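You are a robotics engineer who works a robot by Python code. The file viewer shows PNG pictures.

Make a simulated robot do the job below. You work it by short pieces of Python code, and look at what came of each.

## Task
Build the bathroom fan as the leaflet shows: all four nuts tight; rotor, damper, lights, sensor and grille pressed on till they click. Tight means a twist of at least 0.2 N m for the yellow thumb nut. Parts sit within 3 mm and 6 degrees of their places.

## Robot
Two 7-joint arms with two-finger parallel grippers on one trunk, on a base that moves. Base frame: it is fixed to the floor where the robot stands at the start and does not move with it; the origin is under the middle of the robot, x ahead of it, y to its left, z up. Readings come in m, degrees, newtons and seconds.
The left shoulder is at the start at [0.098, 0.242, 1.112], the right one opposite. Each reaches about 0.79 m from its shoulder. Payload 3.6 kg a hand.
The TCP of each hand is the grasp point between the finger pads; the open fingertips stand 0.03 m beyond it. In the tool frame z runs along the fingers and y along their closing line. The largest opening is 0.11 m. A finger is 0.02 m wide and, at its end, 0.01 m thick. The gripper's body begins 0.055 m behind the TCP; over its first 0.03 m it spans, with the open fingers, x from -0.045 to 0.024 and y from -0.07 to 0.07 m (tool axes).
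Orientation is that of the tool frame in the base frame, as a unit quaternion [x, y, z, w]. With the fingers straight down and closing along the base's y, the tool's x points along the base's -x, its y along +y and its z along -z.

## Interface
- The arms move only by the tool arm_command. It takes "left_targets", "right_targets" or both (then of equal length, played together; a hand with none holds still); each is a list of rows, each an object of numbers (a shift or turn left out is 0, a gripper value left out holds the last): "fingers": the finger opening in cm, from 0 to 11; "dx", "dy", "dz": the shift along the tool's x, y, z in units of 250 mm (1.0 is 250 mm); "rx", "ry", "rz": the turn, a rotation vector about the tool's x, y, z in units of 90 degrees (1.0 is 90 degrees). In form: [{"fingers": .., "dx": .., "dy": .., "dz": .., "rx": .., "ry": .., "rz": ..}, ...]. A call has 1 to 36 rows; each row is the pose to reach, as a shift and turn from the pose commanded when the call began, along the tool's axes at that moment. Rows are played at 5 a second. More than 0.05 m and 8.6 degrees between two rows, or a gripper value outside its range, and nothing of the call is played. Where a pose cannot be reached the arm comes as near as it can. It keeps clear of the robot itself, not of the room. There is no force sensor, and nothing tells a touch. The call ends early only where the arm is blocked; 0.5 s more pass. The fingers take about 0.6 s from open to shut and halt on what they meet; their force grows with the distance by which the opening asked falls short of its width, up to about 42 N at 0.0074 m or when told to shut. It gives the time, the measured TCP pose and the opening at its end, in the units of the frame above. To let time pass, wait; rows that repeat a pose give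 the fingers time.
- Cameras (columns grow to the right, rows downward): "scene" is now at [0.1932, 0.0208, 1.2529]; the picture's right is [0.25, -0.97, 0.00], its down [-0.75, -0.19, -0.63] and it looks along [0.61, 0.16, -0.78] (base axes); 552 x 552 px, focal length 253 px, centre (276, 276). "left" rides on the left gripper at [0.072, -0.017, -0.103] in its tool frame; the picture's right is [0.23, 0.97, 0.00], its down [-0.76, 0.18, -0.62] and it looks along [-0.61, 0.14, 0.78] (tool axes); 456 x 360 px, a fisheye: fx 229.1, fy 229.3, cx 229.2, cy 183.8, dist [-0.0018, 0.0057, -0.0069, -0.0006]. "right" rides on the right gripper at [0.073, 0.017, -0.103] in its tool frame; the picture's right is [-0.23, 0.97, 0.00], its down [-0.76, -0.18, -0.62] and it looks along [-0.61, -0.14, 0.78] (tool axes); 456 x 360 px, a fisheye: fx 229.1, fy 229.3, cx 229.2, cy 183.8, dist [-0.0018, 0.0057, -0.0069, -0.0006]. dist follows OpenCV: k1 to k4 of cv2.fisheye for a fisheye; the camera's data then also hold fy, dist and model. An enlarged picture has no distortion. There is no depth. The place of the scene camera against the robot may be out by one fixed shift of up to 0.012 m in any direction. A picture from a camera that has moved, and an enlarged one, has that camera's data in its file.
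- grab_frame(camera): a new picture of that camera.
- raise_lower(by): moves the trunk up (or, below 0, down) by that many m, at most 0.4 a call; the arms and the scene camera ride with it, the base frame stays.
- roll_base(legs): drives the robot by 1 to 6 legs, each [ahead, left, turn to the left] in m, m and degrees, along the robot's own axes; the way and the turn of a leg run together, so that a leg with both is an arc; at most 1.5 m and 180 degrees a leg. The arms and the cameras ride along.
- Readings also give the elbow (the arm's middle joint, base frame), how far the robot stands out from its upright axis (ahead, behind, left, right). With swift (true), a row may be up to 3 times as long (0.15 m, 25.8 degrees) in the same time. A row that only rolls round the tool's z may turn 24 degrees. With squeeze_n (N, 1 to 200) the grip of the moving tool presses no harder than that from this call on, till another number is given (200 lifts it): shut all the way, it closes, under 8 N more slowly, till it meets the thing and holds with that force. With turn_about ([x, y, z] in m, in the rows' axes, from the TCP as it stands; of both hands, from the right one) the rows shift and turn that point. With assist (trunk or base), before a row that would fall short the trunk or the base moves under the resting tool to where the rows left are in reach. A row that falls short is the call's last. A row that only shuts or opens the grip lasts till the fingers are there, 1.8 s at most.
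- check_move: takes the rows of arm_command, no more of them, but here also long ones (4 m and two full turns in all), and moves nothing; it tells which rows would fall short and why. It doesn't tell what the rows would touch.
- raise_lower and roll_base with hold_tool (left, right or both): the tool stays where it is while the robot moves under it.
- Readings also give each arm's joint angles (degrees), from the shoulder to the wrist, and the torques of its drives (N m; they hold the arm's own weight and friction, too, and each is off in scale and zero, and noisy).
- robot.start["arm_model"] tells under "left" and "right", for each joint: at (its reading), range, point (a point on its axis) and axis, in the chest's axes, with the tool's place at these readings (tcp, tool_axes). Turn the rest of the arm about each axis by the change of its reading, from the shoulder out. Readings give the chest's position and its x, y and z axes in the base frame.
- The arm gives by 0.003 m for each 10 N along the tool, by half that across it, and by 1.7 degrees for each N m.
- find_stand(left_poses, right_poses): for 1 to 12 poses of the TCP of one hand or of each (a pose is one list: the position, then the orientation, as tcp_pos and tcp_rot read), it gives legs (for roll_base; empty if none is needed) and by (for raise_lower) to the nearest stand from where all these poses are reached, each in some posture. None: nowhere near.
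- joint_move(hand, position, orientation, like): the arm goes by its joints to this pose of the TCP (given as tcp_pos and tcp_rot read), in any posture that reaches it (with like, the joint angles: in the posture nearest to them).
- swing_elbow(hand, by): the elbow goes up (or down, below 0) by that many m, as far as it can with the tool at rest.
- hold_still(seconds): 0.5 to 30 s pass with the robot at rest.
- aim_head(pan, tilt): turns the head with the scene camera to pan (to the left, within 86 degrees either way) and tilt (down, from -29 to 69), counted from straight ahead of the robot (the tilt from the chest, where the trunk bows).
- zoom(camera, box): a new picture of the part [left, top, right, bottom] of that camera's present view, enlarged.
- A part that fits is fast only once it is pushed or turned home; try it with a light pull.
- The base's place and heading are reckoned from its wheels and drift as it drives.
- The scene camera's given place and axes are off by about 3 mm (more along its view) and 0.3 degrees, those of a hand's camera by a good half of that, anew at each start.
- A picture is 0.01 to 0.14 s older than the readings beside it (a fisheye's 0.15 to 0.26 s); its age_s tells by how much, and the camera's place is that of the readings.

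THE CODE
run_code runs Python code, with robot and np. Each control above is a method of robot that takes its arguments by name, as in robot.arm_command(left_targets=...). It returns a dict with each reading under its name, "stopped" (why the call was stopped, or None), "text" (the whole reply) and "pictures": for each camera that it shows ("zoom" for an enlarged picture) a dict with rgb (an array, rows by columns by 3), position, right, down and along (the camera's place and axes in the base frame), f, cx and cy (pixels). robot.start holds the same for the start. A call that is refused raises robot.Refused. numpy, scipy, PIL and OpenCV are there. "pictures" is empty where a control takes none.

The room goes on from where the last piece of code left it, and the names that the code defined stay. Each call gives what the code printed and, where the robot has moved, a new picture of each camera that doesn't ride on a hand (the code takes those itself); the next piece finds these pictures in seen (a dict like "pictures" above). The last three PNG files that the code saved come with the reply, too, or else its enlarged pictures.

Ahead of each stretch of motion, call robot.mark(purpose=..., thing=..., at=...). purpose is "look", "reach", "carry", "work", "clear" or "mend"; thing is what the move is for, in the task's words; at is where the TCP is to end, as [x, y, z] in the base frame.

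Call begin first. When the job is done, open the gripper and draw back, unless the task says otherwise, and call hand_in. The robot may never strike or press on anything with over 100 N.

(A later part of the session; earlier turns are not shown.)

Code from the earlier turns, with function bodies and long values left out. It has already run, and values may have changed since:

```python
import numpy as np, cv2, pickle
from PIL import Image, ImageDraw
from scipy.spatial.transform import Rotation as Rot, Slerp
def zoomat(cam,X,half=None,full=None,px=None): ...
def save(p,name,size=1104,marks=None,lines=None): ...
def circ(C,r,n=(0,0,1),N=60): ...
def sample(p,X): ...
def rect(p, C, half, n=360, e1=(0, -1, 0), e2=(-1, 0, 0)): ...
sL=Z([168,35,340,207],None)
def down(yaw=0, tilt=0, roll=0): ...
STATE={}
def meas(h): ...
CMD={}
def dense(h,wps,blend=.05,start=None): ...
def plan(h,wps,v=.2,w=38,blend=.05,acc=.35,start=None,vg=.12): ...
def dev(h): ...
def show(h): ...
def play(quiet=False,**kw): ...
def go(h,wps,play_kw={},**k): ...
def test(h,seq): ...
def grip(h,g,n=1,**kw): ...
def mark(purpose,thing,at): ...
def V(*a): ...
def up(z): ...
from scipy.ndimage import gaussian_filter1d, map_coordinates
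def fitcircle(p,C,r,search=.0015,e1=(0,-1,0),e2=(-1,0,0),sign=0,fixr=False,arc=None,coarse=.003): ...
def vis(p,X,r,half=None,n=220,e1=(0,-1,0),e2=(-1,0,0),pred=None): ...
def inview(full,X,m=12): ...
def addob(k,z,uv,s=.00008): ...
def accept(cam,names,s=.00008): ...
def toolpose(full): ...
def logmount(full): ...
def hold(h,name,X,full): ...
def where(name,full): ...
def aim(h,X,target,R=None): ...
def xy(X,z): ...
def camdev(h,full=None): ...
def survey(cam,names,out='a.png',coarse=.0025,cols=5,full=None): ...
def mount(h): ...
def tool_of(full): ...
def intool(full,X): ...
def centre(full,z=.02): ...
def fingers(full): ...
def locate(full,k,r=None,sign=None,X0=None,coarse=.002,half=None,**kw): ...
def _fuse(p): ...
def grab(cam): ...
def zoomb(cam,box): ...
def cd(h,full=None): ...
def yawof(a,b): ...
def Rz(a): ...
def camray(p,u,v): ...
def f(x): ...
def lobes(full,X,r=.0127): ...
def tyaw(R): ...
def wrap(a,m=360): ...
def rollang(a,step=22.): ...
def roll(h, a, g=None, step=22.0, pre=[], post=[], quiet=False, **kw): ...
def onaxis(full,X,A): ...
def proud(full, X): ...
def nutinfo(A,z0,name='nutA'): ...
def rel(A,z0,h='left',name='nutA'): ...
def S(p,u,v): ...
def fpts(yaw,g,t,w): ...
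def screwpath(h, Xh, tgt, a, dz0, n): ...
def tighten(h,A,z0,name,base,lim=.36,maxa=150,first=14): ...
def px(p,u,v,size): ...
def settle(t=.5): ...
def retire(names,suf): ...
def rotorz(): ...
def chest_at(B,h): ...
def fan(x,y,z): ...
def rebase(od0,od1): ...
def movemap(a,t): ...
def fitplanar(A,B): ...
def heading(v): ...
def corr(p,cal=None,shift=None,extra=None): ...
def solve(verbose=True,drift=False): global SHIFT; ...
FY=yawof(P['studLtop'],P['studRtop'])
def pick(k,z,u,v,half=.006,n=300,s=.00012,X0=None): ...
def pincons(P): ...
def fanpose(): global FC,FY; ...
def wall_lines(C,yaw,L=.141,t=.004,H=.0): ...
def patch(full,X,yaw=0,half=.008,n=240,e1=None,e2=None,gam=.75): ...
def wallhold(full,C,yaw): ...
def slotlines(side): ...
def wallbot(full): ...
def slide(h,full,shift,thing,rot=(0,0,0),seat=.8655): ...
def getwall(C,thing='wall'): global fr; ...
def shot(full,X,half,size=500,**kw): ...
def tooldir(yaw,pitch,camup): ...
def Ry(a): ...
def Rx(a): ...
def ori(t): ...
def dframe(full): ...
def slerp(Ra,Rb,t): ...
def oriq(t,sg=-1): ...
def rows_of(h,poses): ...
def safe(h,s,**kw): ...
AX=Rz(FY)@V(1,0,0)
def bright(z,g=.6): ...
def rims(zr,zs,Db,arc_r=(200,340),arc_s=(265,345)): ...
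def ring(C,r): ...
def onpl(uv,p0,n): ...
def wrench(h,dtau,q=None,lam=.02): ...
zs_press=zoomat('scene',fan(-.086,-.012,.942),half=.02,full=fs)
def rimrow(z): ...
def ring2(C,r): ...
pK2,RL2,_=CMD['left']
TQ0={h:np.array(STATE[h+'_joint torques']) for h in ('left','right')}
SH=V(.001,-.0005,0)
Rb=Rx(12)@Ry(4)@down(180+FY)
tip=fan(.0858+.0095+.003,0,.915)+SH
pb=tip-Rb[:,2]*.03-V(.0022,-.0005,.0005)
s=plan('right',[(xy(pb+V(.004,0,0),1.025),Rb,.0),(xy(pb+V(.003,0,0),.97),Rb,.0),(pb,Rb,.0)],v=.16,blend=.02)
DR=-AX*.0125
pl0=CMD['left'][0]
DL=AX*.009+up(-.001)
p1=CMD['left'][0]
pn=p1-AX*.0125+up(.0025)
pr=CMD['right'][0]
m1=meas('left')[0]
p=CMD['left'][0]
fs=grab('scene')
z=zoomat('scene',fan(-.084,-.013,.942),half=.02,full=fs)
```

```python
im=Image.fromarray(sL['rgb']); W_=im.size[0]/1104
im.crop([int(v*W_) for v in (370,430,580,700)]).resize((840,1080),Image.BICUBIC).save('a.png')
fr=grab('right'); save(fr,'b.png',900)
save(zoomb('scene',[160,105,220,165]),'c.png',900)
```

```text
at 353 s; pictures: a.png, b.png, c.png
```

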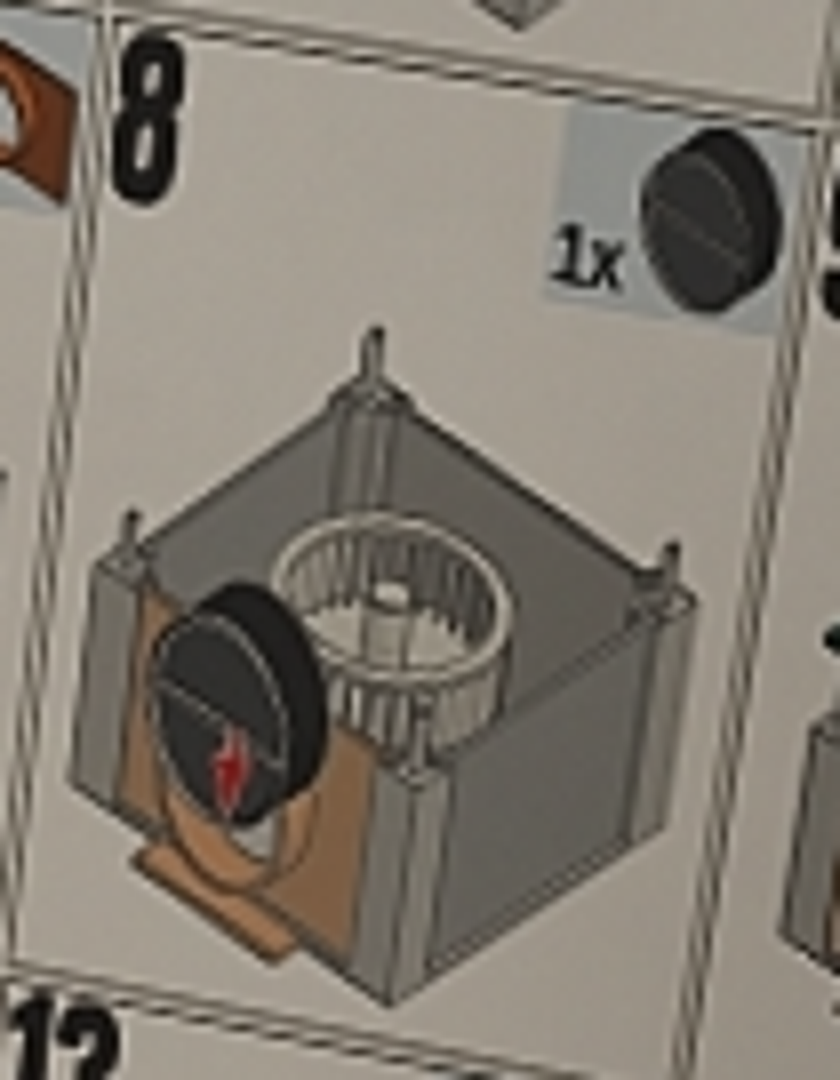

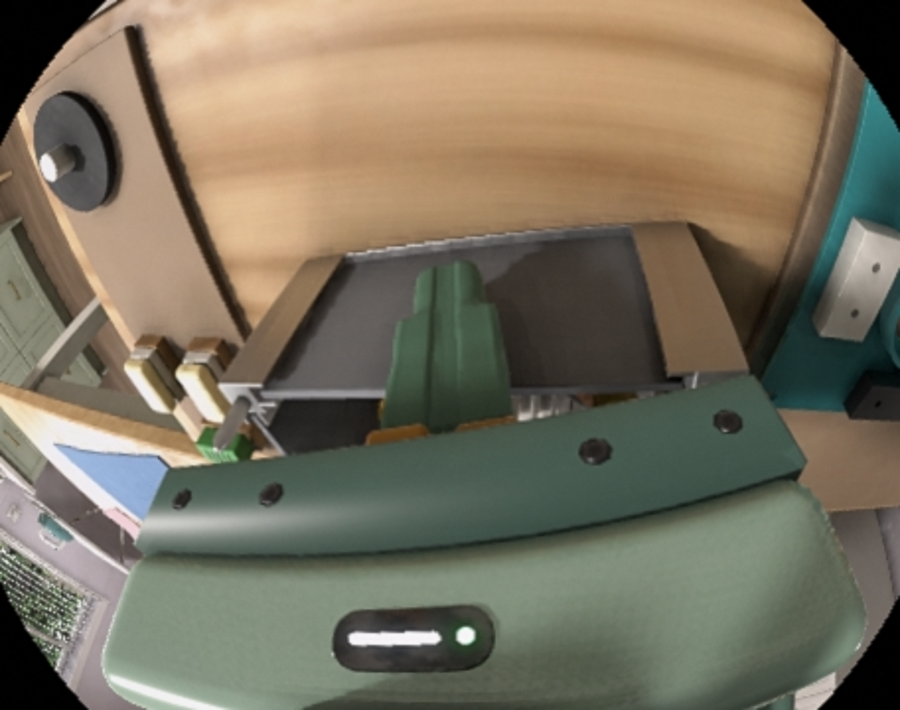

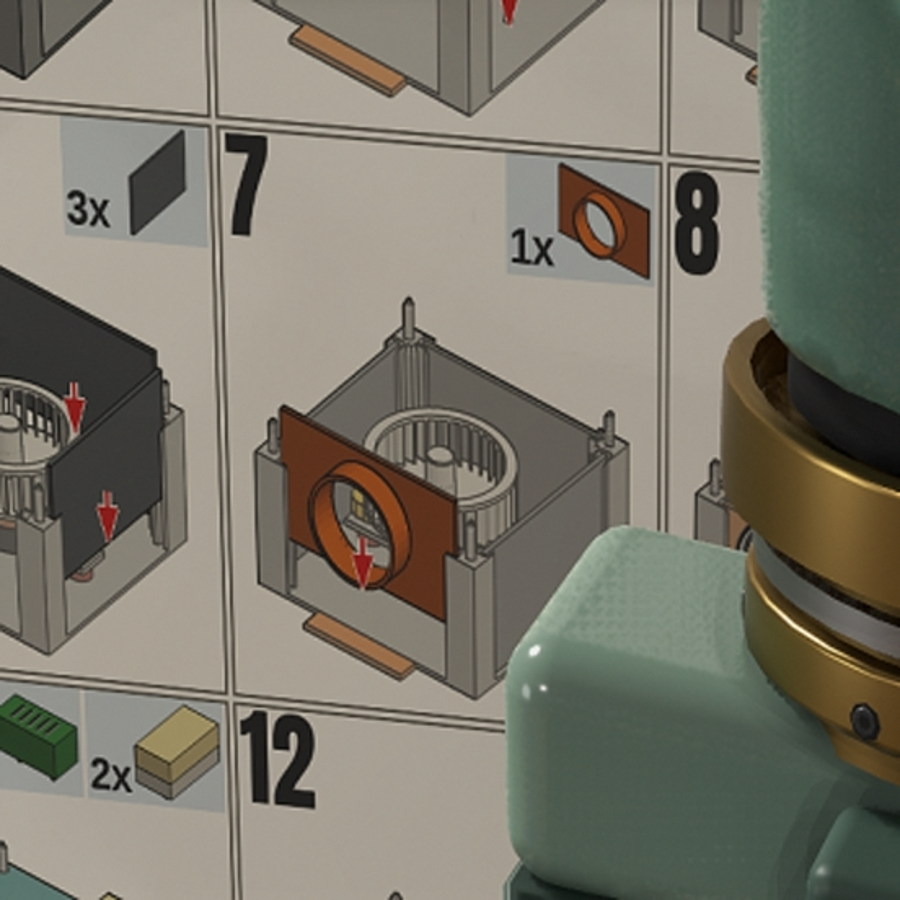

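```python
grip('left',0.,squeeze_n=200,quiet=True)
p=CMD['left'][0]; pH=p+AX*.0055; DL=AX*.007; DZ=up(-.0095); DR=-AX*.0065
mark('work','damper',pH)
sl=[(p+(pH-p)*t,RL2,0.) for t in (.5,1)]+[(pH+DL*t,RL2,0.) for t in (.5,1)]+[(pH+DL+DZ*t+AX*.002*t,RL2,0.) for t in (.25,.5,.75,1)]
sr=[(pb,Rb,0.),(pb-AX*.001,Rb,0.)]+[(pb+DR*t,Rb,0.) for t in (.55,1)]
play(left=sl,right=sr)
print({h:wrench(h,np.array(STATE[h+'_joint torques'])-TQ0[h])[:2] for h in TQ0})
fs=grab('scene'); z=zoomat('scene',fan(-.084,-.013,.942),half=.02,full=fs); print('press',rimrow(z)); save(z,'a.png',600)
ims,lab=survey('scene',['FL','FR'],out=None,full=fs,coarse=.004)
```

```text
left t 355.7 tcp [0.4387 0.2455 0.9187] dev mm [-6.7  1.2 10.1] deg [-0.05 -0.58  0.47] gap 0.0766 
    q [86.2, 24.4, -85.0, 130.0, 74.7, -112.8, 116.6] tq [8.75, 2.08, 2.52, -6.35, -1.12, -0.03, -0.25]
right t 355.7 tcp [0.6567 0.2363 0.9457] dev mm [ 4.5 -1.9  1.9] deg [ 0.06 -1.1  -0.45] gap 0.0 
    q [103.1, 9.1, -86.7, 47.9, -114.6, 101.4, 27.4] tq [16.46, -5.47, 5.09, 4.24, 2.72, 2.34, -0.05]
{'left': (array([ 21.2,  -0.9, -21.1]), array([-0.17, -0.15, -0.38])), 'right': (array([-20.4,  -5.1,   0.8]), array([ 0.65, -0.74, -0.2 ]))}
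press ([np.float64(266.3), np.float64(268.5), np.float64(272.8), np.float64(285.9)], np.float64(214.1))
s FL r2.00 q0.04 [ 1.53 -0.83]
s FR r1.45 q0.04 [ 2.02 -0.78]
at 356 s; pictures: scene, a.png
```

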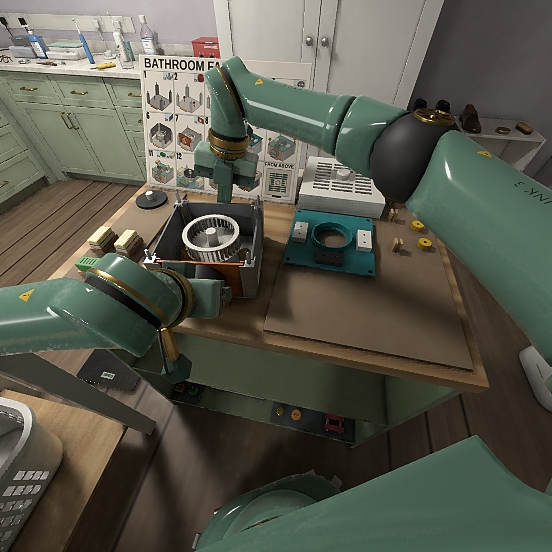

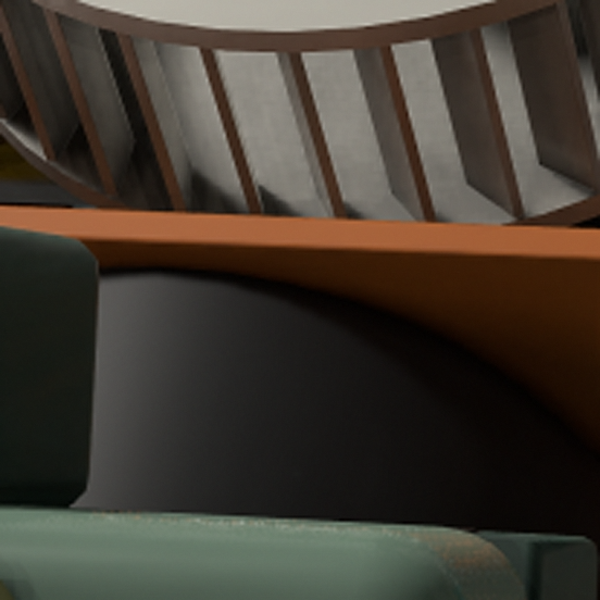

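```python
p1=CMD['left'][0]; p2=p1+up(-.0045)-AX*.001
play(left=[(p1+(p2-p1)*t,RL2,0.) for t in (.5,1)],quiet=True)
print({h:wrench(h,np.array(STATE[h+'_joint torques'])-TQ0[h])[:2] for h in TQ0})
pn=pH+AX*.0005; pr=CMD['right'][0]
mark('work','damper',pn)
play(left=[(p2+(pn-p2)*t,RL2,0.) for t in (.3,.65,.9,1)],right=[(pr+(pb-pr)*t,Rb,0.) for t in (.25,.55,.8,1)],quiet=True)
print({h:wrench(h,np.array(STATE[h+'_joint torques'])-TQ0[h])[:2] for h in TQ0})
grip('left',0.,squeeze_n=4,quiet=True)
fs=grab('scene'); z=zoomat('scene',fan(-.084,-.013,.942),half=.02,full=fs); print('eased',rimrow(z)); m1=meas('left')[0]; save(z,'a.png',600)
p=CMD['left'][0]; mark('work','damper',p-AX*.005)
play(left=[(p-AX*.005*t,RL2,0.) for t in (.25,.5,.75,1)])
print(wrench('left',np.array(STATE['left_joint torques'])-TQ0['left']),(meas('left')[0]-m1)*1000)
fs=grab('scene'); z=zoomat('scene',fan(-.084,-.013,.942),half=.02,full=fs); print('pull',rimrow(z)); save(z,'b.png',600)
```

```text
{'left': (array([ 18.9,  -3.7, -30.9]), array([-0.17,  0.09, -0.34])), 'right': (array([-23.3,  -6.5,   0.2]), array([ 0.97, -1.07, -0.27]))}
{'left': (array([ 4. , -2.9,  3.8]), array([ 0.31,  0.87, -0.04])), 'right': (array([4.6, 3.4, 0.4]), array([-0.75,  0.85,  0.27]))}
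eased ([np.float64(259.8), np.float64(263.0), np.float64(268.5), np.float64(281.5)], np.float64(207.6))
left t 359.4 tcp [0.4334 0.2451 0.9195] dev mm [1.5 0.7 1.4] deg [-0.04 -0.22  0.11] gap 0.0777 
    q [86.5, 24.8, -85.2, 131.6, 75.6, -113.8, 117.9] tq [13.23, -0.06, 6.6, 0.15, -0.44, -0.11, -0.06]
(array([ 0.6, -1. ,  2. ]), array([0.24, 0.46, 0.2 ]), array([-0.69, -0.02,  0.19,  0.  , -0.  , -0.01, -0.  ])) [-5.9 -1.1 -0.6]
pull ([np.float64(251.1), np.float64(251.1), np.float64(252.2), np.float64(254.3)], np.float64(221.7))
at 359 s; pictures: scene, a.png, b.png
```

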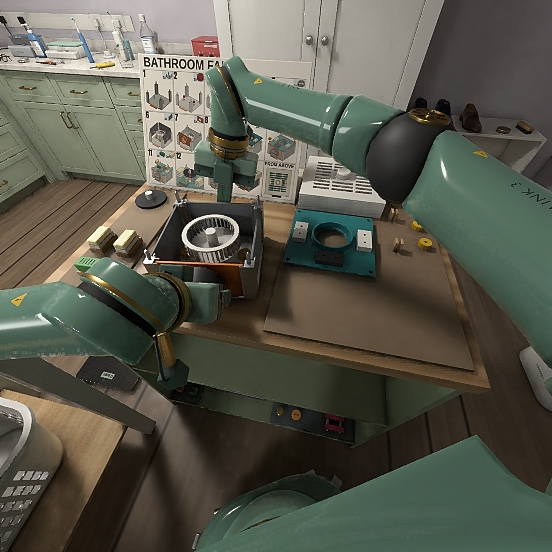

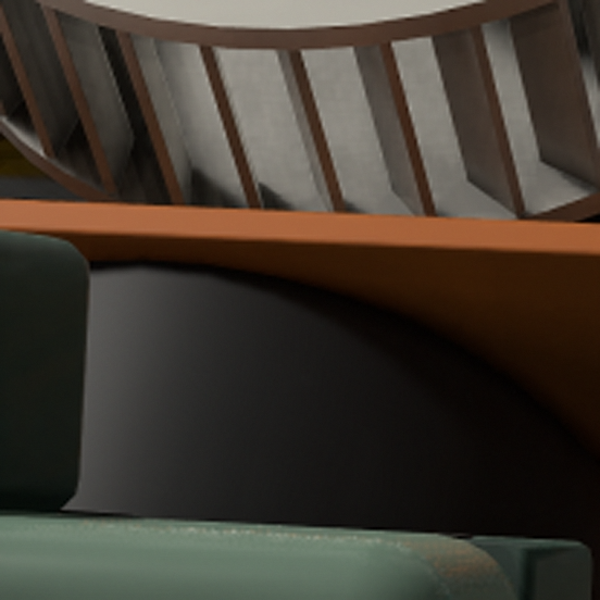

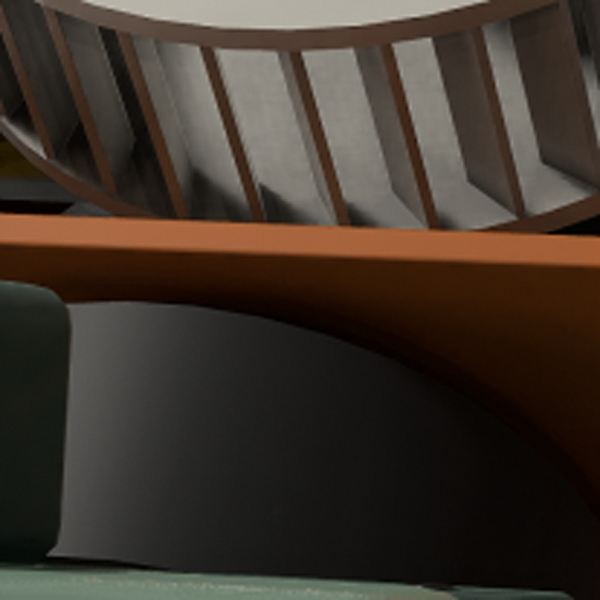

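```python
fl=grab('left'); cd('left',fl)
ims,lab=survey('scene',['FL','FR','BL'],out=None,full=fs,coarse=.004)
SH=V(.0018,-.0009,0)
offL=V(.0025,.0005,.0015)       # measured minus commanded, left arm in free air
Cax=fan(-.10,.0003,.9058)+SH     # a point of the damper's axis
def rolled(p,R,a):
    Q=Rot.from_rotvec(AX*np.radians(a)).as_matrix(); return Cax+Q@(p+offL-Cax)-offL,Q@R
p=CMD['left'][0]; pF=p+AX*.0048; print(pF+offL,Cax)
for a in (-38,-30,30,38):
    s=[(*rolled(pF+up(.005),RL2,a*t),0.) for t in (.25,.5,.75,1)]
    print(a,test('left',s))
```

```text
fused tcp [0.4338 0.2449 0.9193] dev [1.92 0.46 1.19] [-0.03 -0.17  0.15]
s FL r2.00 q0.05 [ 1.56 -0.85]
s FR r1.43 q0.03 [ 2.   -0.77]
s BL r1.33 q0.06 [ 1.58 -0.32]
[0.4392 0.2449 0.9196] [0.4613 0.2449 0.9058]
-38 every row is in reach
-30 every row is in reach
30 every row is in reach
38 every row is in reach
at 359 s; pictures: scene, 1217_zoom.png, 1218_zoom.png, 1219_zoom.png
```

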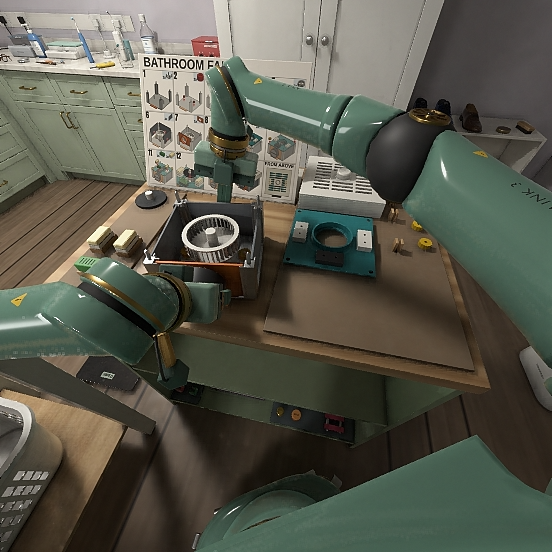

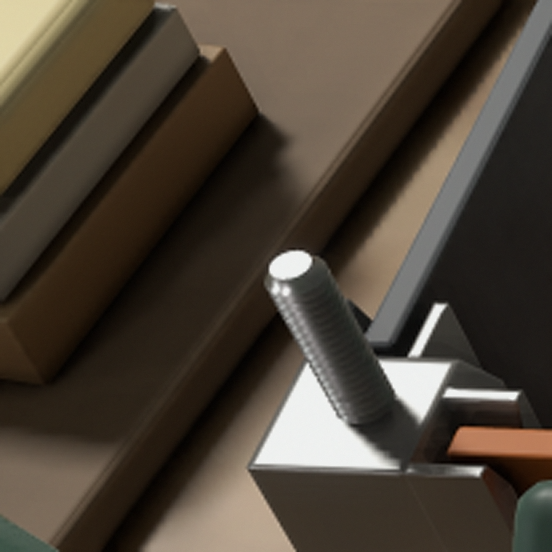

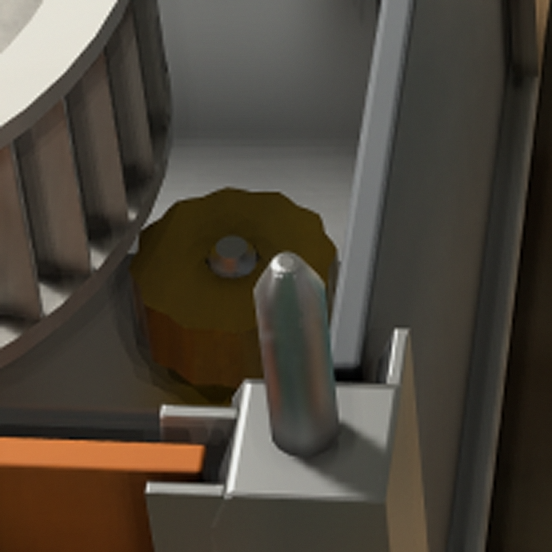

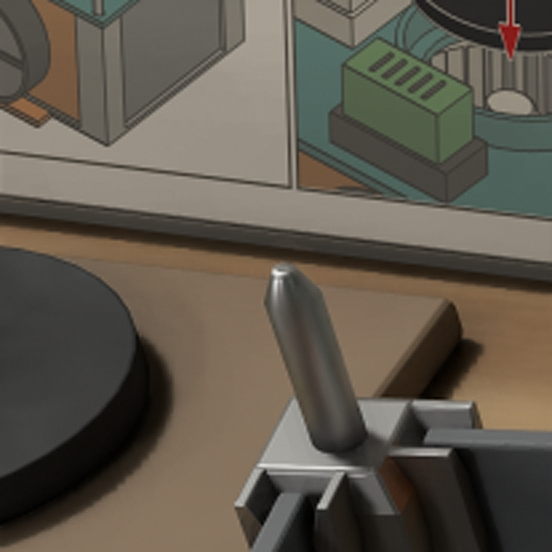

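```python
def arc(p,R,a0,a1,g,step=6.5,p1=None):
    n=int(np.ceil(abs(a1-a0)/step))+1; ts=np.linspace(0,1,n+1)[1:]
    ts=np.interp(ts,[0,1/n,1-1/n,1],[0,.5/(n-1),1-.5/(n-1),1]) if n>2 else ts
    return [(*rolled(p if p1 is None else p+(p1-p)*t,R,a0+(a1-a0)*t),g) for t in ts]
p=CMD['left'][0]; pF=p+AX*.0058+up(-.0003); pF2=pF+up(.005)
mark('mend','damper',rolled(pF,RL2,-30)[0])
s=[(p+(pF-p)*t,RL2,0.) for t in (.5,1)]+arc(pF,RL2,0,-30,0.)
safe('left',s,squeeze_n=15); print(wrench('left',np.array(STATE['left_joint torques'])-TQ0['left'])[:2])
grip('left',.089,quiet=True)
fs=grab('scene'); z1=zoomat('scene',Cax,half=.07,full=fs); save(z1,'a.png',700)
safe('left',arc(pF,RL2,-30,37.5,.089,p1=pF2)); settle()
fl=grab('left'); cd('left',fl); save(fl,'c.png',800)
fs=grab('scene'); save(zoomat('scene',Cax,half=.07,full=fs),'b.png',700)
```

```text
left t 361.3 tcp [0.4398 0.2506 0.9166] dev mm [ 2.1 -0.5  0.5] deg [ 1.39 -0.46  0.3 ] gap 0.077 
    q [72.1, 38.3, -72.5, 132.4, 62.7, -77.8, 102.4] tq [12.59, 1.41, 7.95, 0.99, -0.62, 0.82, -0.03]
(array([-2.5,  8. ,  1.3]), array([-1.81, -0.72, -1.26]))
left t 364.6 tcp [0.4387 0.2351 0.9203] dev mm [1.1 2.  1.4] deg [ 0.17 -0.42 -0.1 ] gap 0.0889 
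    q [108.4, 0.7, -108.9, 119.7, 103.3, -140.5, 138.0] tq [13.19, 0.91, 6.42, -1.58, -0.38, -0.48, -0.01]
  fused tcp [0.4392 0.2347 0.921 ] dev [1.53 1.62 2.12] [ 0.14 -0.28  0.05]
at 365 s; pictures: scene, a.png, c.png, b.png
```

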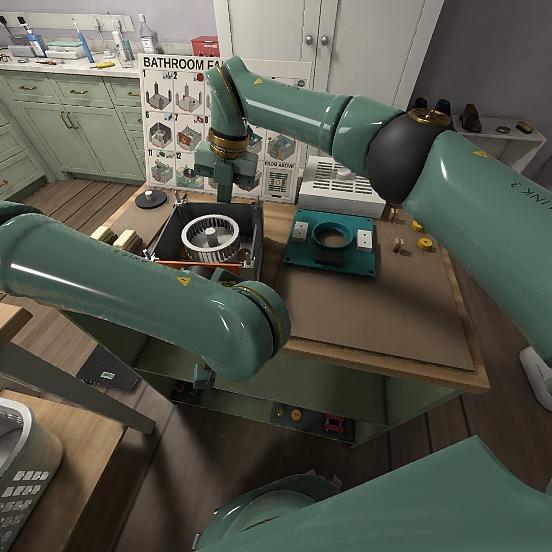

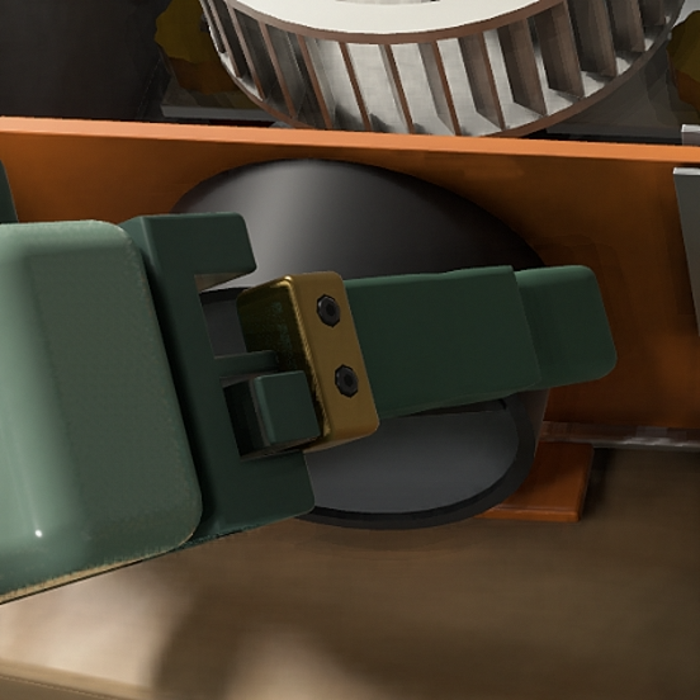

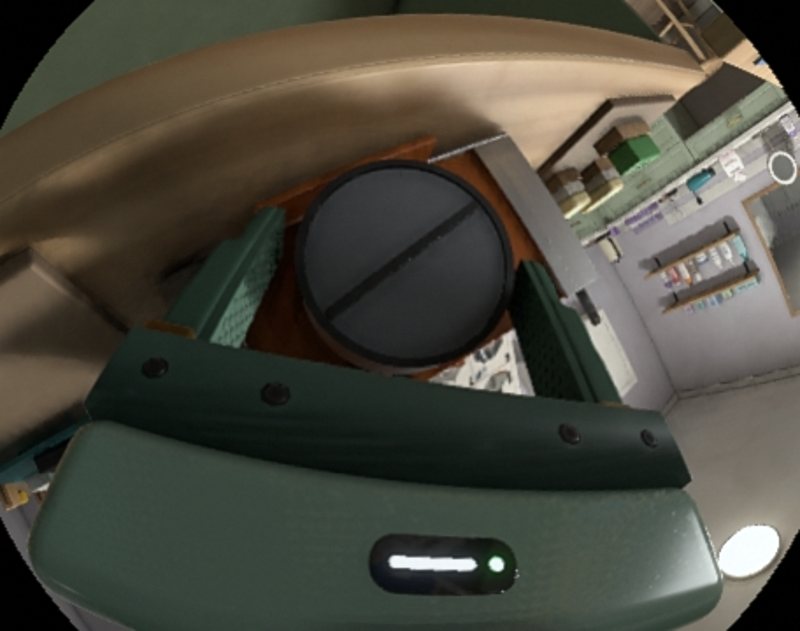

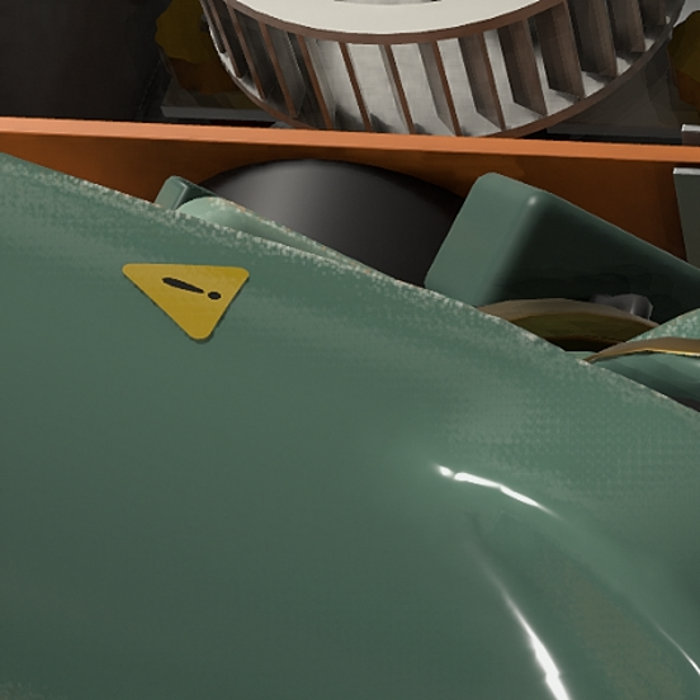

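```python
def barang(full,C=None,out=None):
    C=fan(-.1158,.0003,.906)+SH if C is None else C
    z=zoomat(full['cam'],C,half=.055,full=full); e1=V(0,-1,0); e2=V(0,0,-1)
    X,rr,q=fitcircle(z,C,.0356,.0008,e1=e1,e2=e2,coarse=.004)
    best=[]
    t=np.linspace(-.03,.03,61)
    for a in np.arange(-90,90,.25):
        u=Rx(a)@V(0,1,0); v=Rx(a)@V(0,0,1)
        f=lambda o: sample(z,(X+t[:,None]*u+o*v)[None]).astype(float).mean()
        best.append((f(.004)+f(-.004)-f(.0007)-f(-.0007),a))
    a=max(best)[1]; print('face',np.round((X-C)*1000,1),'r %.2f'%(rr*1000),'bar angle',a)
    if out: Image.fromarray((np.clip(rect(z,X,.06,700,e1,e2)/180.,0,1)**.7*255).astype(np.uint8)).save(out)
    return a
barang(fl,out='a.png')
z=zoomat('scene',fan(-.084,-.013,.942),half=.02,full=fs); print(rimrow(z)); save(z,'b.png',600)
```

```text
face [0.  1.1 1.2] r 35.29 bar angle -10.25
([np.float64(251.1), np.float64(251.1), np.float64(252.2), np.float64(255.4)], np.float64(221.7))
at 365 s; pictures: a.png, b.png
```

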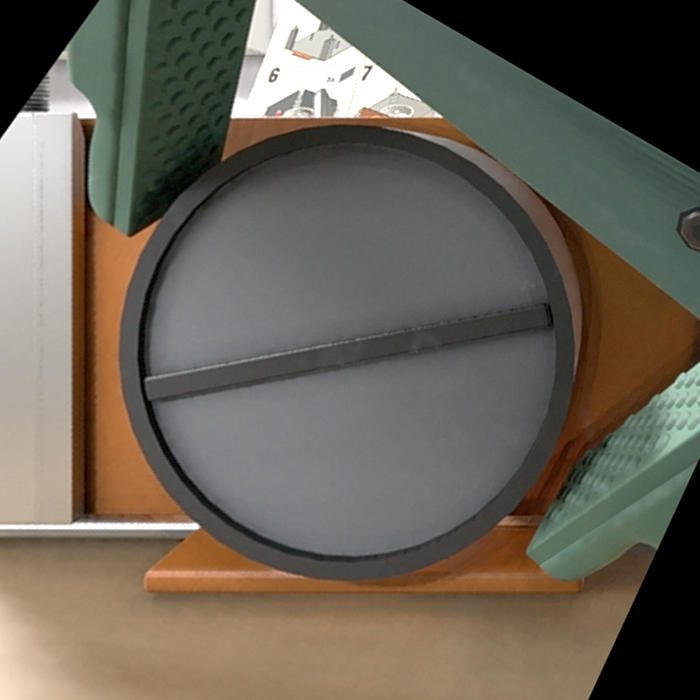

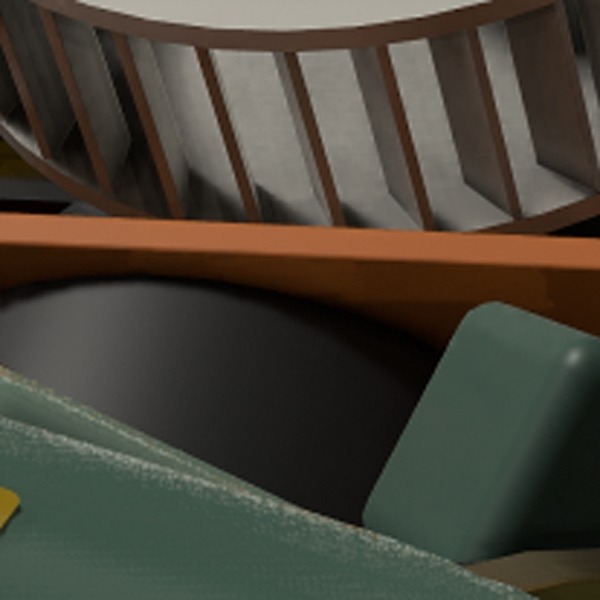

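```python
C=fan(-.1158,.0003,.906)+SH
L=[[C+Rx(a)@V(0,.0356,0),C-Rx(a)@V(0,.0356,0)] for a in (0,-10,-30)]+[ring(C,.0391)]
save(z1,'a.png',900,lines=L)
Image.fromarray((np.clip(rect(z1,C,.05,700,V(0,-1,0),V(0,0,-1))/140.,0,1)**.6*255).astype(np.uint8)).save('b.png')
```

```text
at 365 s; pictures: a.png, b.png
```

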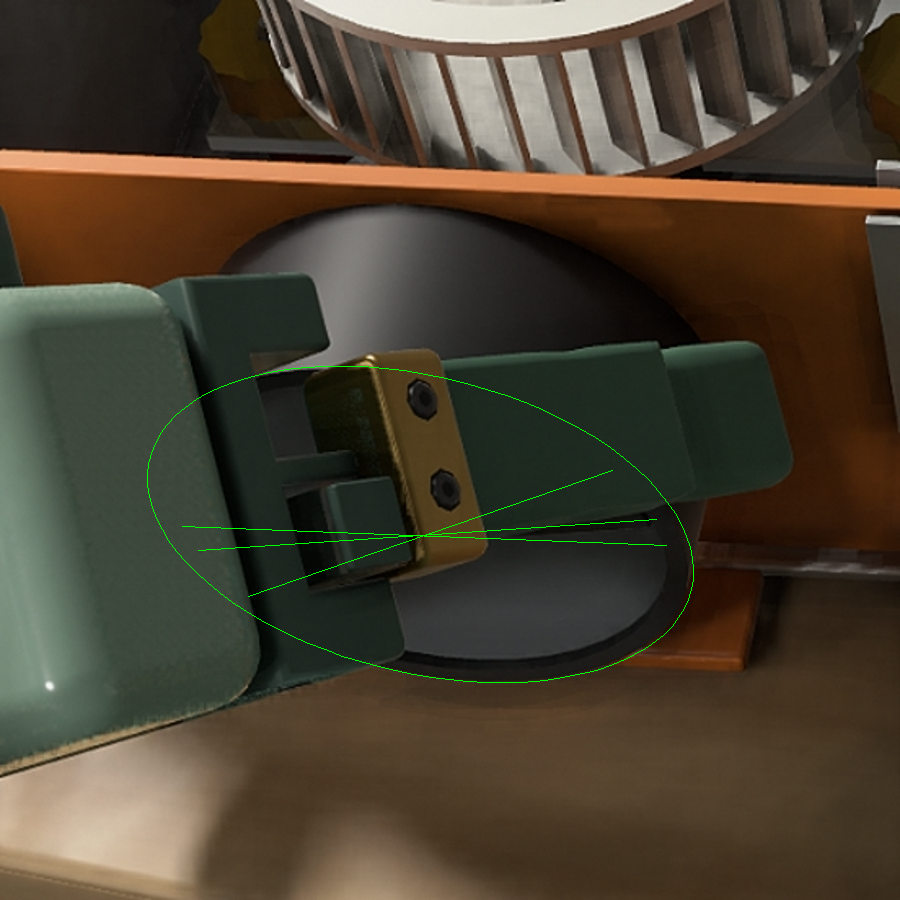

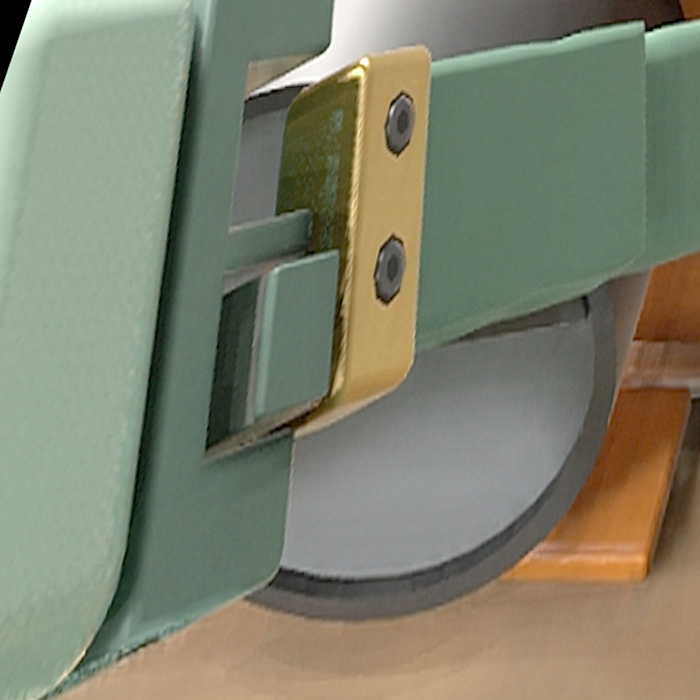

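```python
def prof(z,u0,u1):
    g=z['rgb'].astype(float); n=g.shape[0]; c=g[:,int(u0*n):int(u1*n)].mean(1)
    return c,n
zn=zoomat('scene',fan(-.084,-.013,.942),half=.02,full=fs)
for nm,zz in (('now',zn),('press3',zs_press)):
    for u in (.26,.3,.36):
        c,n=prof(zz,u,u+.02); rb=(c[:,0]-c[:,2])/(c.sum(1)+10)
        d=gaussian_filter1d(rb,1.2,order=1); a,b=int(.42*n),int(.52*n); a2,b2=int(.3*n),int(.39*n)
        print(nm,u,'rim',(a+d[a:b].argmin())*600/n,'wall',(a2+d[a2:b2].argmax())*600/n)
def crop(z): 
    im=z['rgb'][170:300,60:320].astype(float); return cv2.resize((255*(im/im.max())**.5).astype(np.uint8),None,fx=4,fy=4,interpolation=cv2.INTER_CUBIC)
Image.fromarray(np.vstack([crop(zn),crop(zs_press)])).save('a.png')
```

```text
now 0.26 rim 276.0869565217391 wall 216.30434782608697
now 0.3 rim 278.2608695652174 wall 217.3913043478261
now 0.36 rim 281.5217391304348 wall 219.56521739130434
press3 0.26 rim 264.1304347826087 wall 207.6086956521739
press3 0.3 rim 265.2173913043478 wall 210.8695652173913
press3 0.36 rim 268.4782608695652 wall 210.8695652173913
at 365 s; pictures: a.png
```

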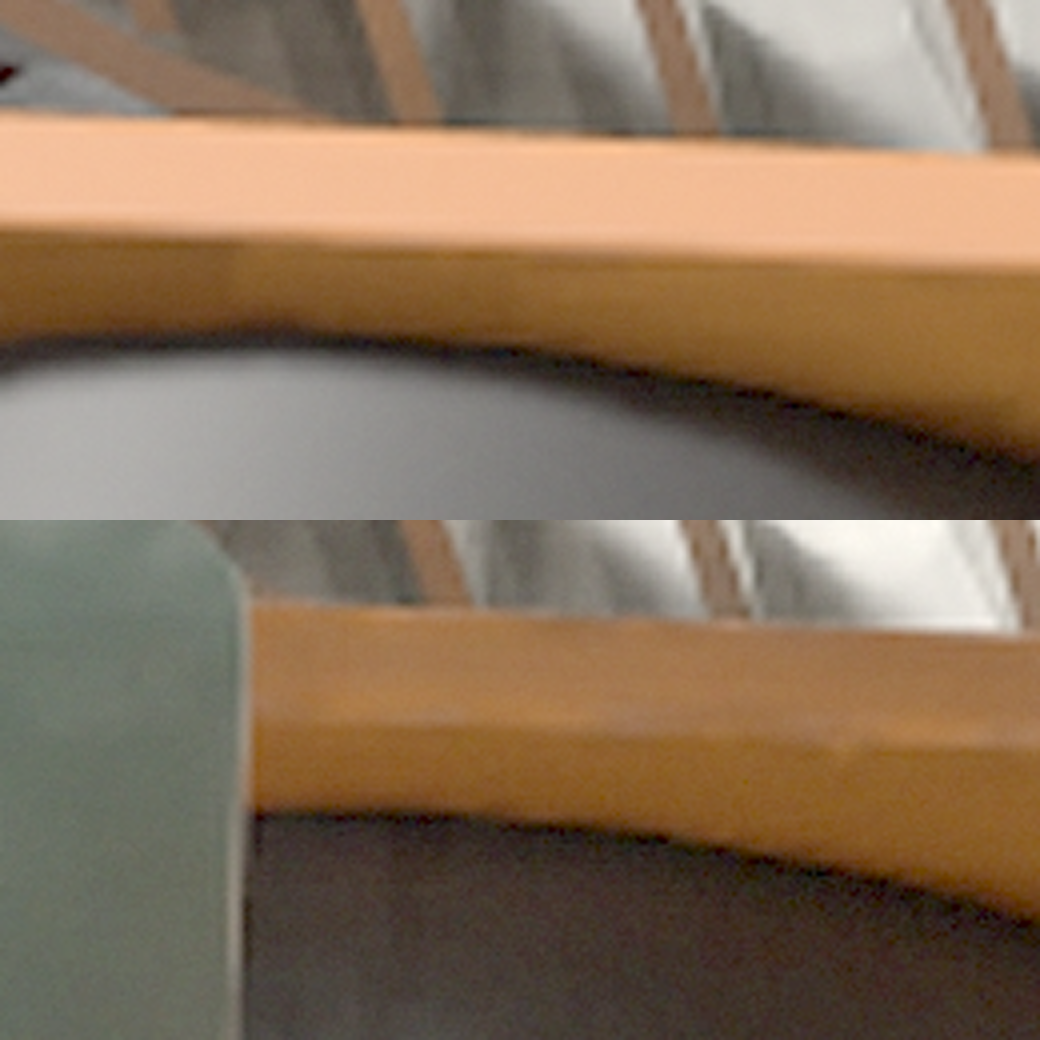

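```python
mark('mend','damper',rolled(pF,RL2,-10.3)[0])
safe('left',arc(pF2,RL2,37.5,-10.3,.089,p1=pF))
grip('left',0.,squeeze_n=12); T0=np.array(STATE['left_joint torques'])
mark('work','damper',pF)
play(left=arc(pF,RL2,-10.3,0,0.,step=3)); settle()
print(wrench('left',np.array(STATE['left_joint torques'])-TQ0['left'])[:2])
fl=grab('left'); cd('left',fl); barang(fl,out='a.png')
fs=grab('scene'); z=zoomat('scene',fan(-.084,-.013,.942),half=.02,full=fs); print(rimrow(z)); save(z,'b.png',600)
```

```text
left t 367.3 tcp [0.439  0.247  0.9189] dev mm [1.3 0.2 1.3] deg [ 0.36 -0.17  0.23] gap 0.0889 
    q [84.8, 30.1, -82.8, 131.7, 69.9, -98.9, 112.1] tq [13.04, 0.62, 6.96, 0.31, -0.46, 0.18, -0.07]
left t 368.4 tcp [0.4391 0.2471 0.919 ] dev mm [1.4 0.3 1.4] deg [0.24 0.04 0.17] gap 0.0774 
    q [84.8, 30.1, -82.8, 131.6, 70.3, -98.9, 112.1] tq [13.8, -0.11, 7.28, -0.23, -0.59, 0.03, -0.07]
left t 369.8 tcp [0.4393 0.2459 0.9177] dev mm [ 1.6  1.5 -0.1] deg [ 0.07 -0.47 -0.22] gap 0.0775 
    q [88.9, 24.8, -87.3, 130.5, 74.6, -110.4, 116.9] tq [13.5, 0.58, 6.71, -0.15, -0.56, 0.04, -0.05]
(array([2.3, 0.3, 3. ]), array([-0.02,  0.64,  0.04]))
  fused tcp [0.44   0.2454 0.9185] dev [2.31 1.04 0.72] [ 0.1  -0.46 -0.26]
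face [ 0.  -0.4  1.3] r 35.19 bar angle 0.0
([np.float64(278.3), np.float64(268.5), np.float64(272.8), np.float64(251.1)], np.float64(215.2))
at 370 s; pictures: scene, a.png, b.png
```

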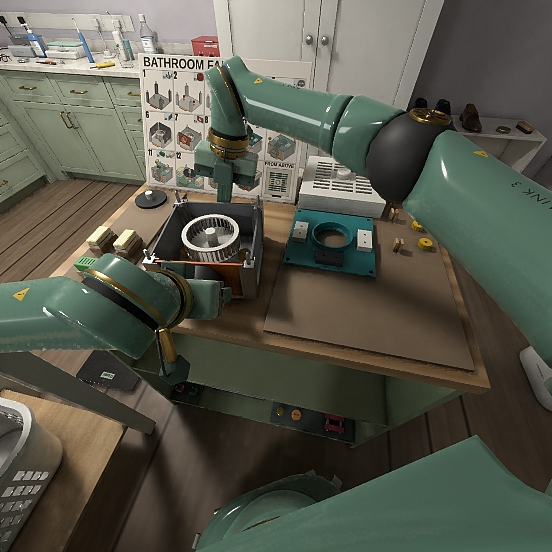

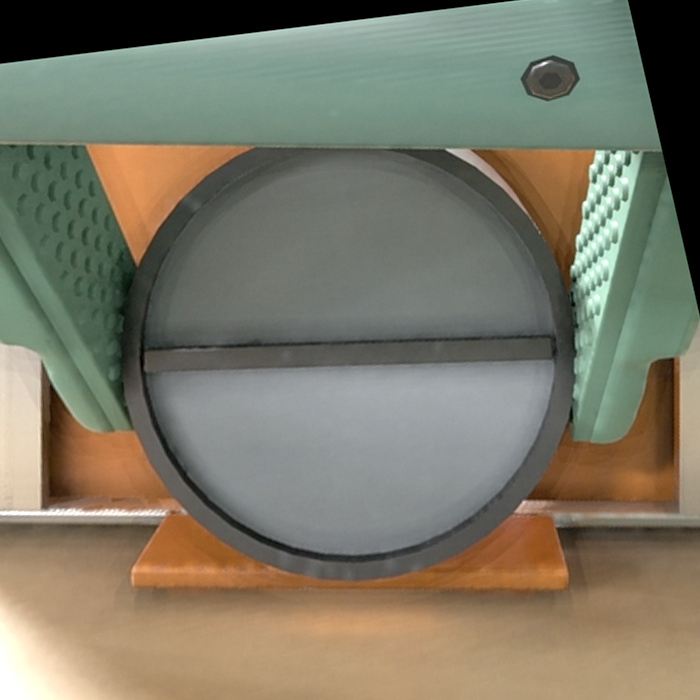

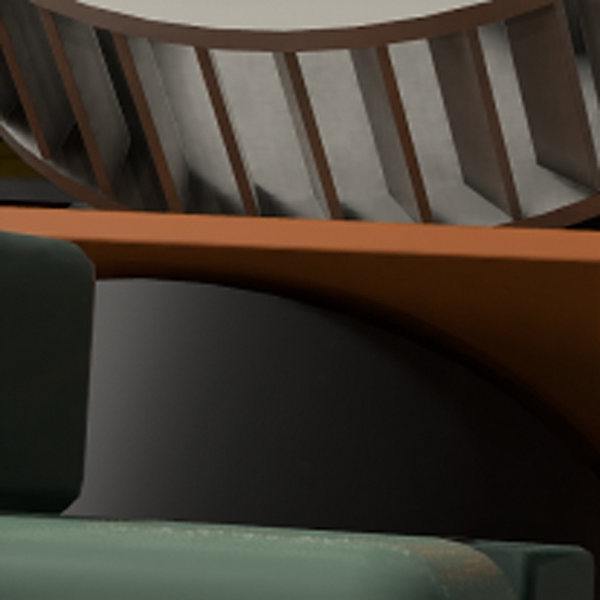

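```python
pt_,Rt_=tool_of(fl)
Drim=V(.4738,.2449,.9060)
rim_t=Rt_.T@(Drim-pt_); ax_t=Rt_.T@AX; print(rim_t,ax_t)
S=V(.460,.020,.867)
def poseB(az):
    # tool orientation with the damper face up and the wrist toward azimuth az (camera on top)
    a=ax_t/np.linalg.norm(ax_t); w=-V(0,0,1.); w=w-a*(w@a); w/=np.linalg.norm(w)
    Mt=np.stack([a,w,np.cross(a,w)],1); A=V(0,0,-1); Wd=Rz(az)@V(1,0,0)
    return np.stack([A,Wd,np.cross(A,Wd)],1)@Mt.T
RB=poseB(145); pBs=S-RB@rim_t-offL; print(RB[:,2],RB[:,0],pBs)
p=CMD['left'][0]
Rmid=RL2@Rz(75); Rmid=Rz(-12)@Rmid
wl=[(p-AX*.036,RL2,0.),(V(.385,.15,.945),Rmid,0.),(xy(pBs,.95)+V(-.03,.02,0),Rz(0)@RB,0.),(pBs+up(.012),RB,0.)]
sl=plan('left',wl,v=.14,w=38,blend=.012)
pr=CMD['right'][0]; RW=down(270-35); pW=V(.53,-.12,1.02)
wr=[(xy(pr+AX*.004,1.03),Rb,0.),(V(.60,.06,1.04),down(215),.05),(pW,RW,.092)]
sr=plan('right',wr,v=.22,blend=.04)
print(len(sl),len(sr)); 
N=max(len(sl),len(sr)); sr2=sr+[sr[-1]]*(N-len(sr)); sl2=sl+[sl[-1]]*(N-len(sl))
print(robot.check_move(left_targets=rows_of('left',sl2),right_targets=rows_of('right',sr2))['text'])
for k in range(0,len(sl),2): print(k,np.round(sl[k][0],3),np.round(sl[k][1][:,2],2),np.round(sl[k][0]+sl[k][1]@V(.072,-.017,-.103),3),np.round(sr2[k][0],3))
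save(zoomat('scene',S,half=.12,full=fs),'a.png',700,lines=[circ(S,.039),circ(S,.06)])
```

```text
[-0.0179  0.0002  0.0313] [-0.7674  0.0178  0.6409]
[ 0.6288 -0.4403 -0.6409] [ 0.5115 -0.3866  0.7674] [0.4471 0.0265 0.8993]
33 15
every row is in reach
0 [0.431 0.244 0.918] [ 0.63 -0.01 -0.77] [0.31  0.229 0.952] [0.659 0.238 0.95 ]
2 [0.401 0.238 0.92 ] [ 0.64 -0.01 -0.77] [0.279 0.231 0.952] [0.661 0.237 1.003]
4 [0.398 0.222 0.924] [ 0.65 -0.04 -0.76] [0.275 0.236 0.955] [0.645 0.187 1.033]
6 [0.395 0.205 0.929] [ 0.65 -0.06 -0.76] [0.277 0.24  0.962] [0.621 0.118 1.037]
8 [0.392 0.188 0.934] [ 0.65 -0.09 -0.76] [0.283 0.243 0.971] [0.596 0.049 1.038]
10 [0.389 0.172 0.939] [ 0.64 -0.11 -0.76] [0.293 0.242 0.983] [ 0.566 -0.027  1.03 ]
12 [0.386 0.155 0.943] [ 0.62 -0.13 -0.77] [0.306 0.237 0.998] [ 0.539 -0.096  1.023]
14 [0.388 0.141 0.945] [ 0.64 -0.15 -0.75] [0.321 0.229 1.008] [ 0.53 -0.12  1.02]
16 [0.392 0.129 0.946] [ 0.67 -0.17 -0.72] [0.337 0.219 1.016] [ 0.53 -0.12  1.02]
18 [0.395 0.116 0.947] [ 0.69 -0.21 -0.69] [0.353 0.205 1.026] [ 0.53 -0.12  1.02]
20 [0.399 0.104 0.947] [ 0.7  -0.25 -0.67] [0.367 0.188 1.036] [ 0.53 -0.12  1.02]
22 [0.403 0.091 0.948] [ 0.7  -0.29 -0.65] [0.379 0.167 1.046] [ 0.53 -0.12  1.02]
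24 [0.407 0.079 0.948] [ 0.69 -0.34 -0.64] [0.389 0.144 1.055] [ 0.53 -0.12  1.02]
26 [0.411 0.066 0.949] [ 0.67 -0.38 -0.63] [0.395 0.119 1.063] [ 0.53 -0.12  1.02]
28 [0.415 0.054 0.949] [ 0.65 -0.42 -0.64] [0.399 0.093 1.069] [ 0.53 -0.12  1.02]
30 [0.432 0.037 0.931] [ 0.63 -0.44 -0.64] [0.414 0.068 1.053] [ 0.53 -0.12  1.02]
32 [0.447 0.026 0.911] [ 0.63 -0.44 -0.64] [0.429 0.058 1.033] [ 0.53 -0.12  1.02]
at 370 s; pictures: scene, a.png
```

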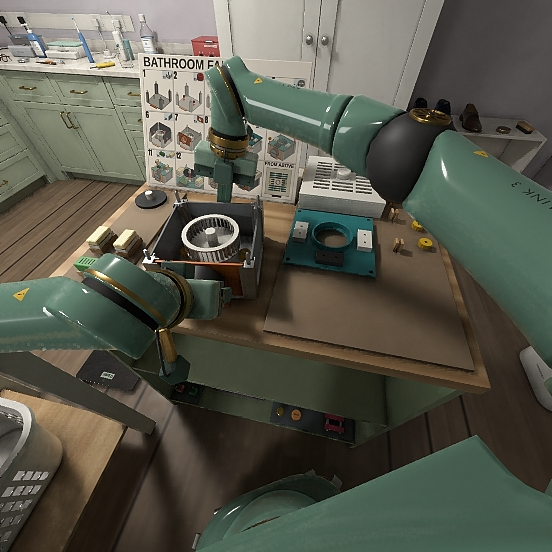

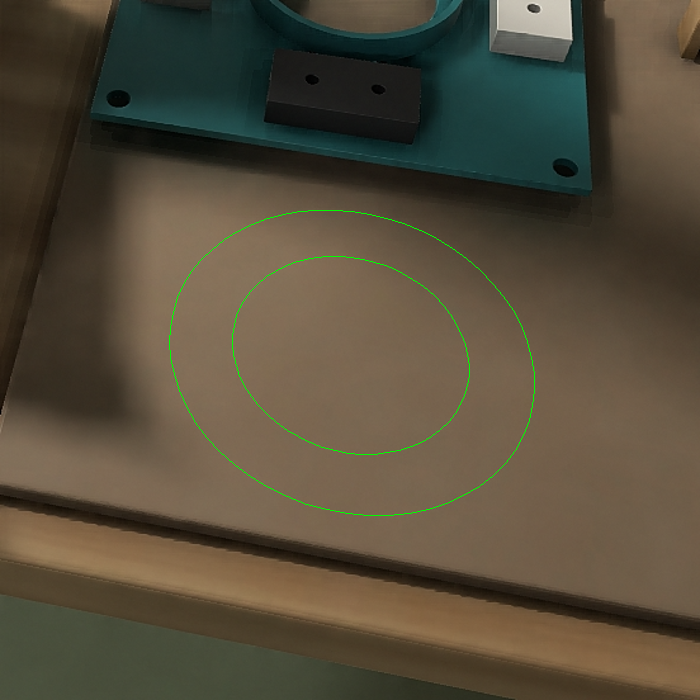

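```python
p=CMD['left'][0]; p1=p-AX*.026
s0=[(p-AX*a,RL2,0.) for a in (.002,.008,.016,.026)]
wl=[(p-AX*.038,RL2,0.)]+wl[1:]
sl=s0+plan('left',wl,v=.14,w=40,blend=.008,start=(p1,RL2,0.))
sl+=[(pBs+up(a),RB,0.) for a in (.007,.003,.0,-.001)]
mark('mend','damper',pBs)
play(left=sl,right=sr,squeeze_n=200)
print(wrench('left',np.zeros(7))[0])
fs=grab('scene'); save(zoomat('scene',S+up(.02),half=.08,full=fs),'a.png',700,lines=[circ(S,.0391),circ(S+up(.03),.0391)])
```

```text
left t 379.7 tcp [0.4506 0.0273 0.903 ] dev mm [3.5 0.8 4.7] deg [-0.57 -0.44 -0.04] gap 0.077 
    q [121.0, -11.6, -118.4, 112.5, 45.0, -56.7, -59.2] tq [9.31, 1.91, 4.16, -1.36, 0.23, 0.42, -0.17]
right t 379.7 tcp [ 0.5312 -0.119   1.0215] dev mm [1.2 1.  1.5] deg [ 0.04  0.41 -0.23] gap 0.0919 
    q [129.8, 75.2, -100.2, 119.7, -119.7, 125.1, -33.6] tq [8.29, -4.52, 5.77, -1.58, 0.08, -0.12, -0.05]
[0. 0. 0.]
at 380 s; pictures: scene, a.png
```

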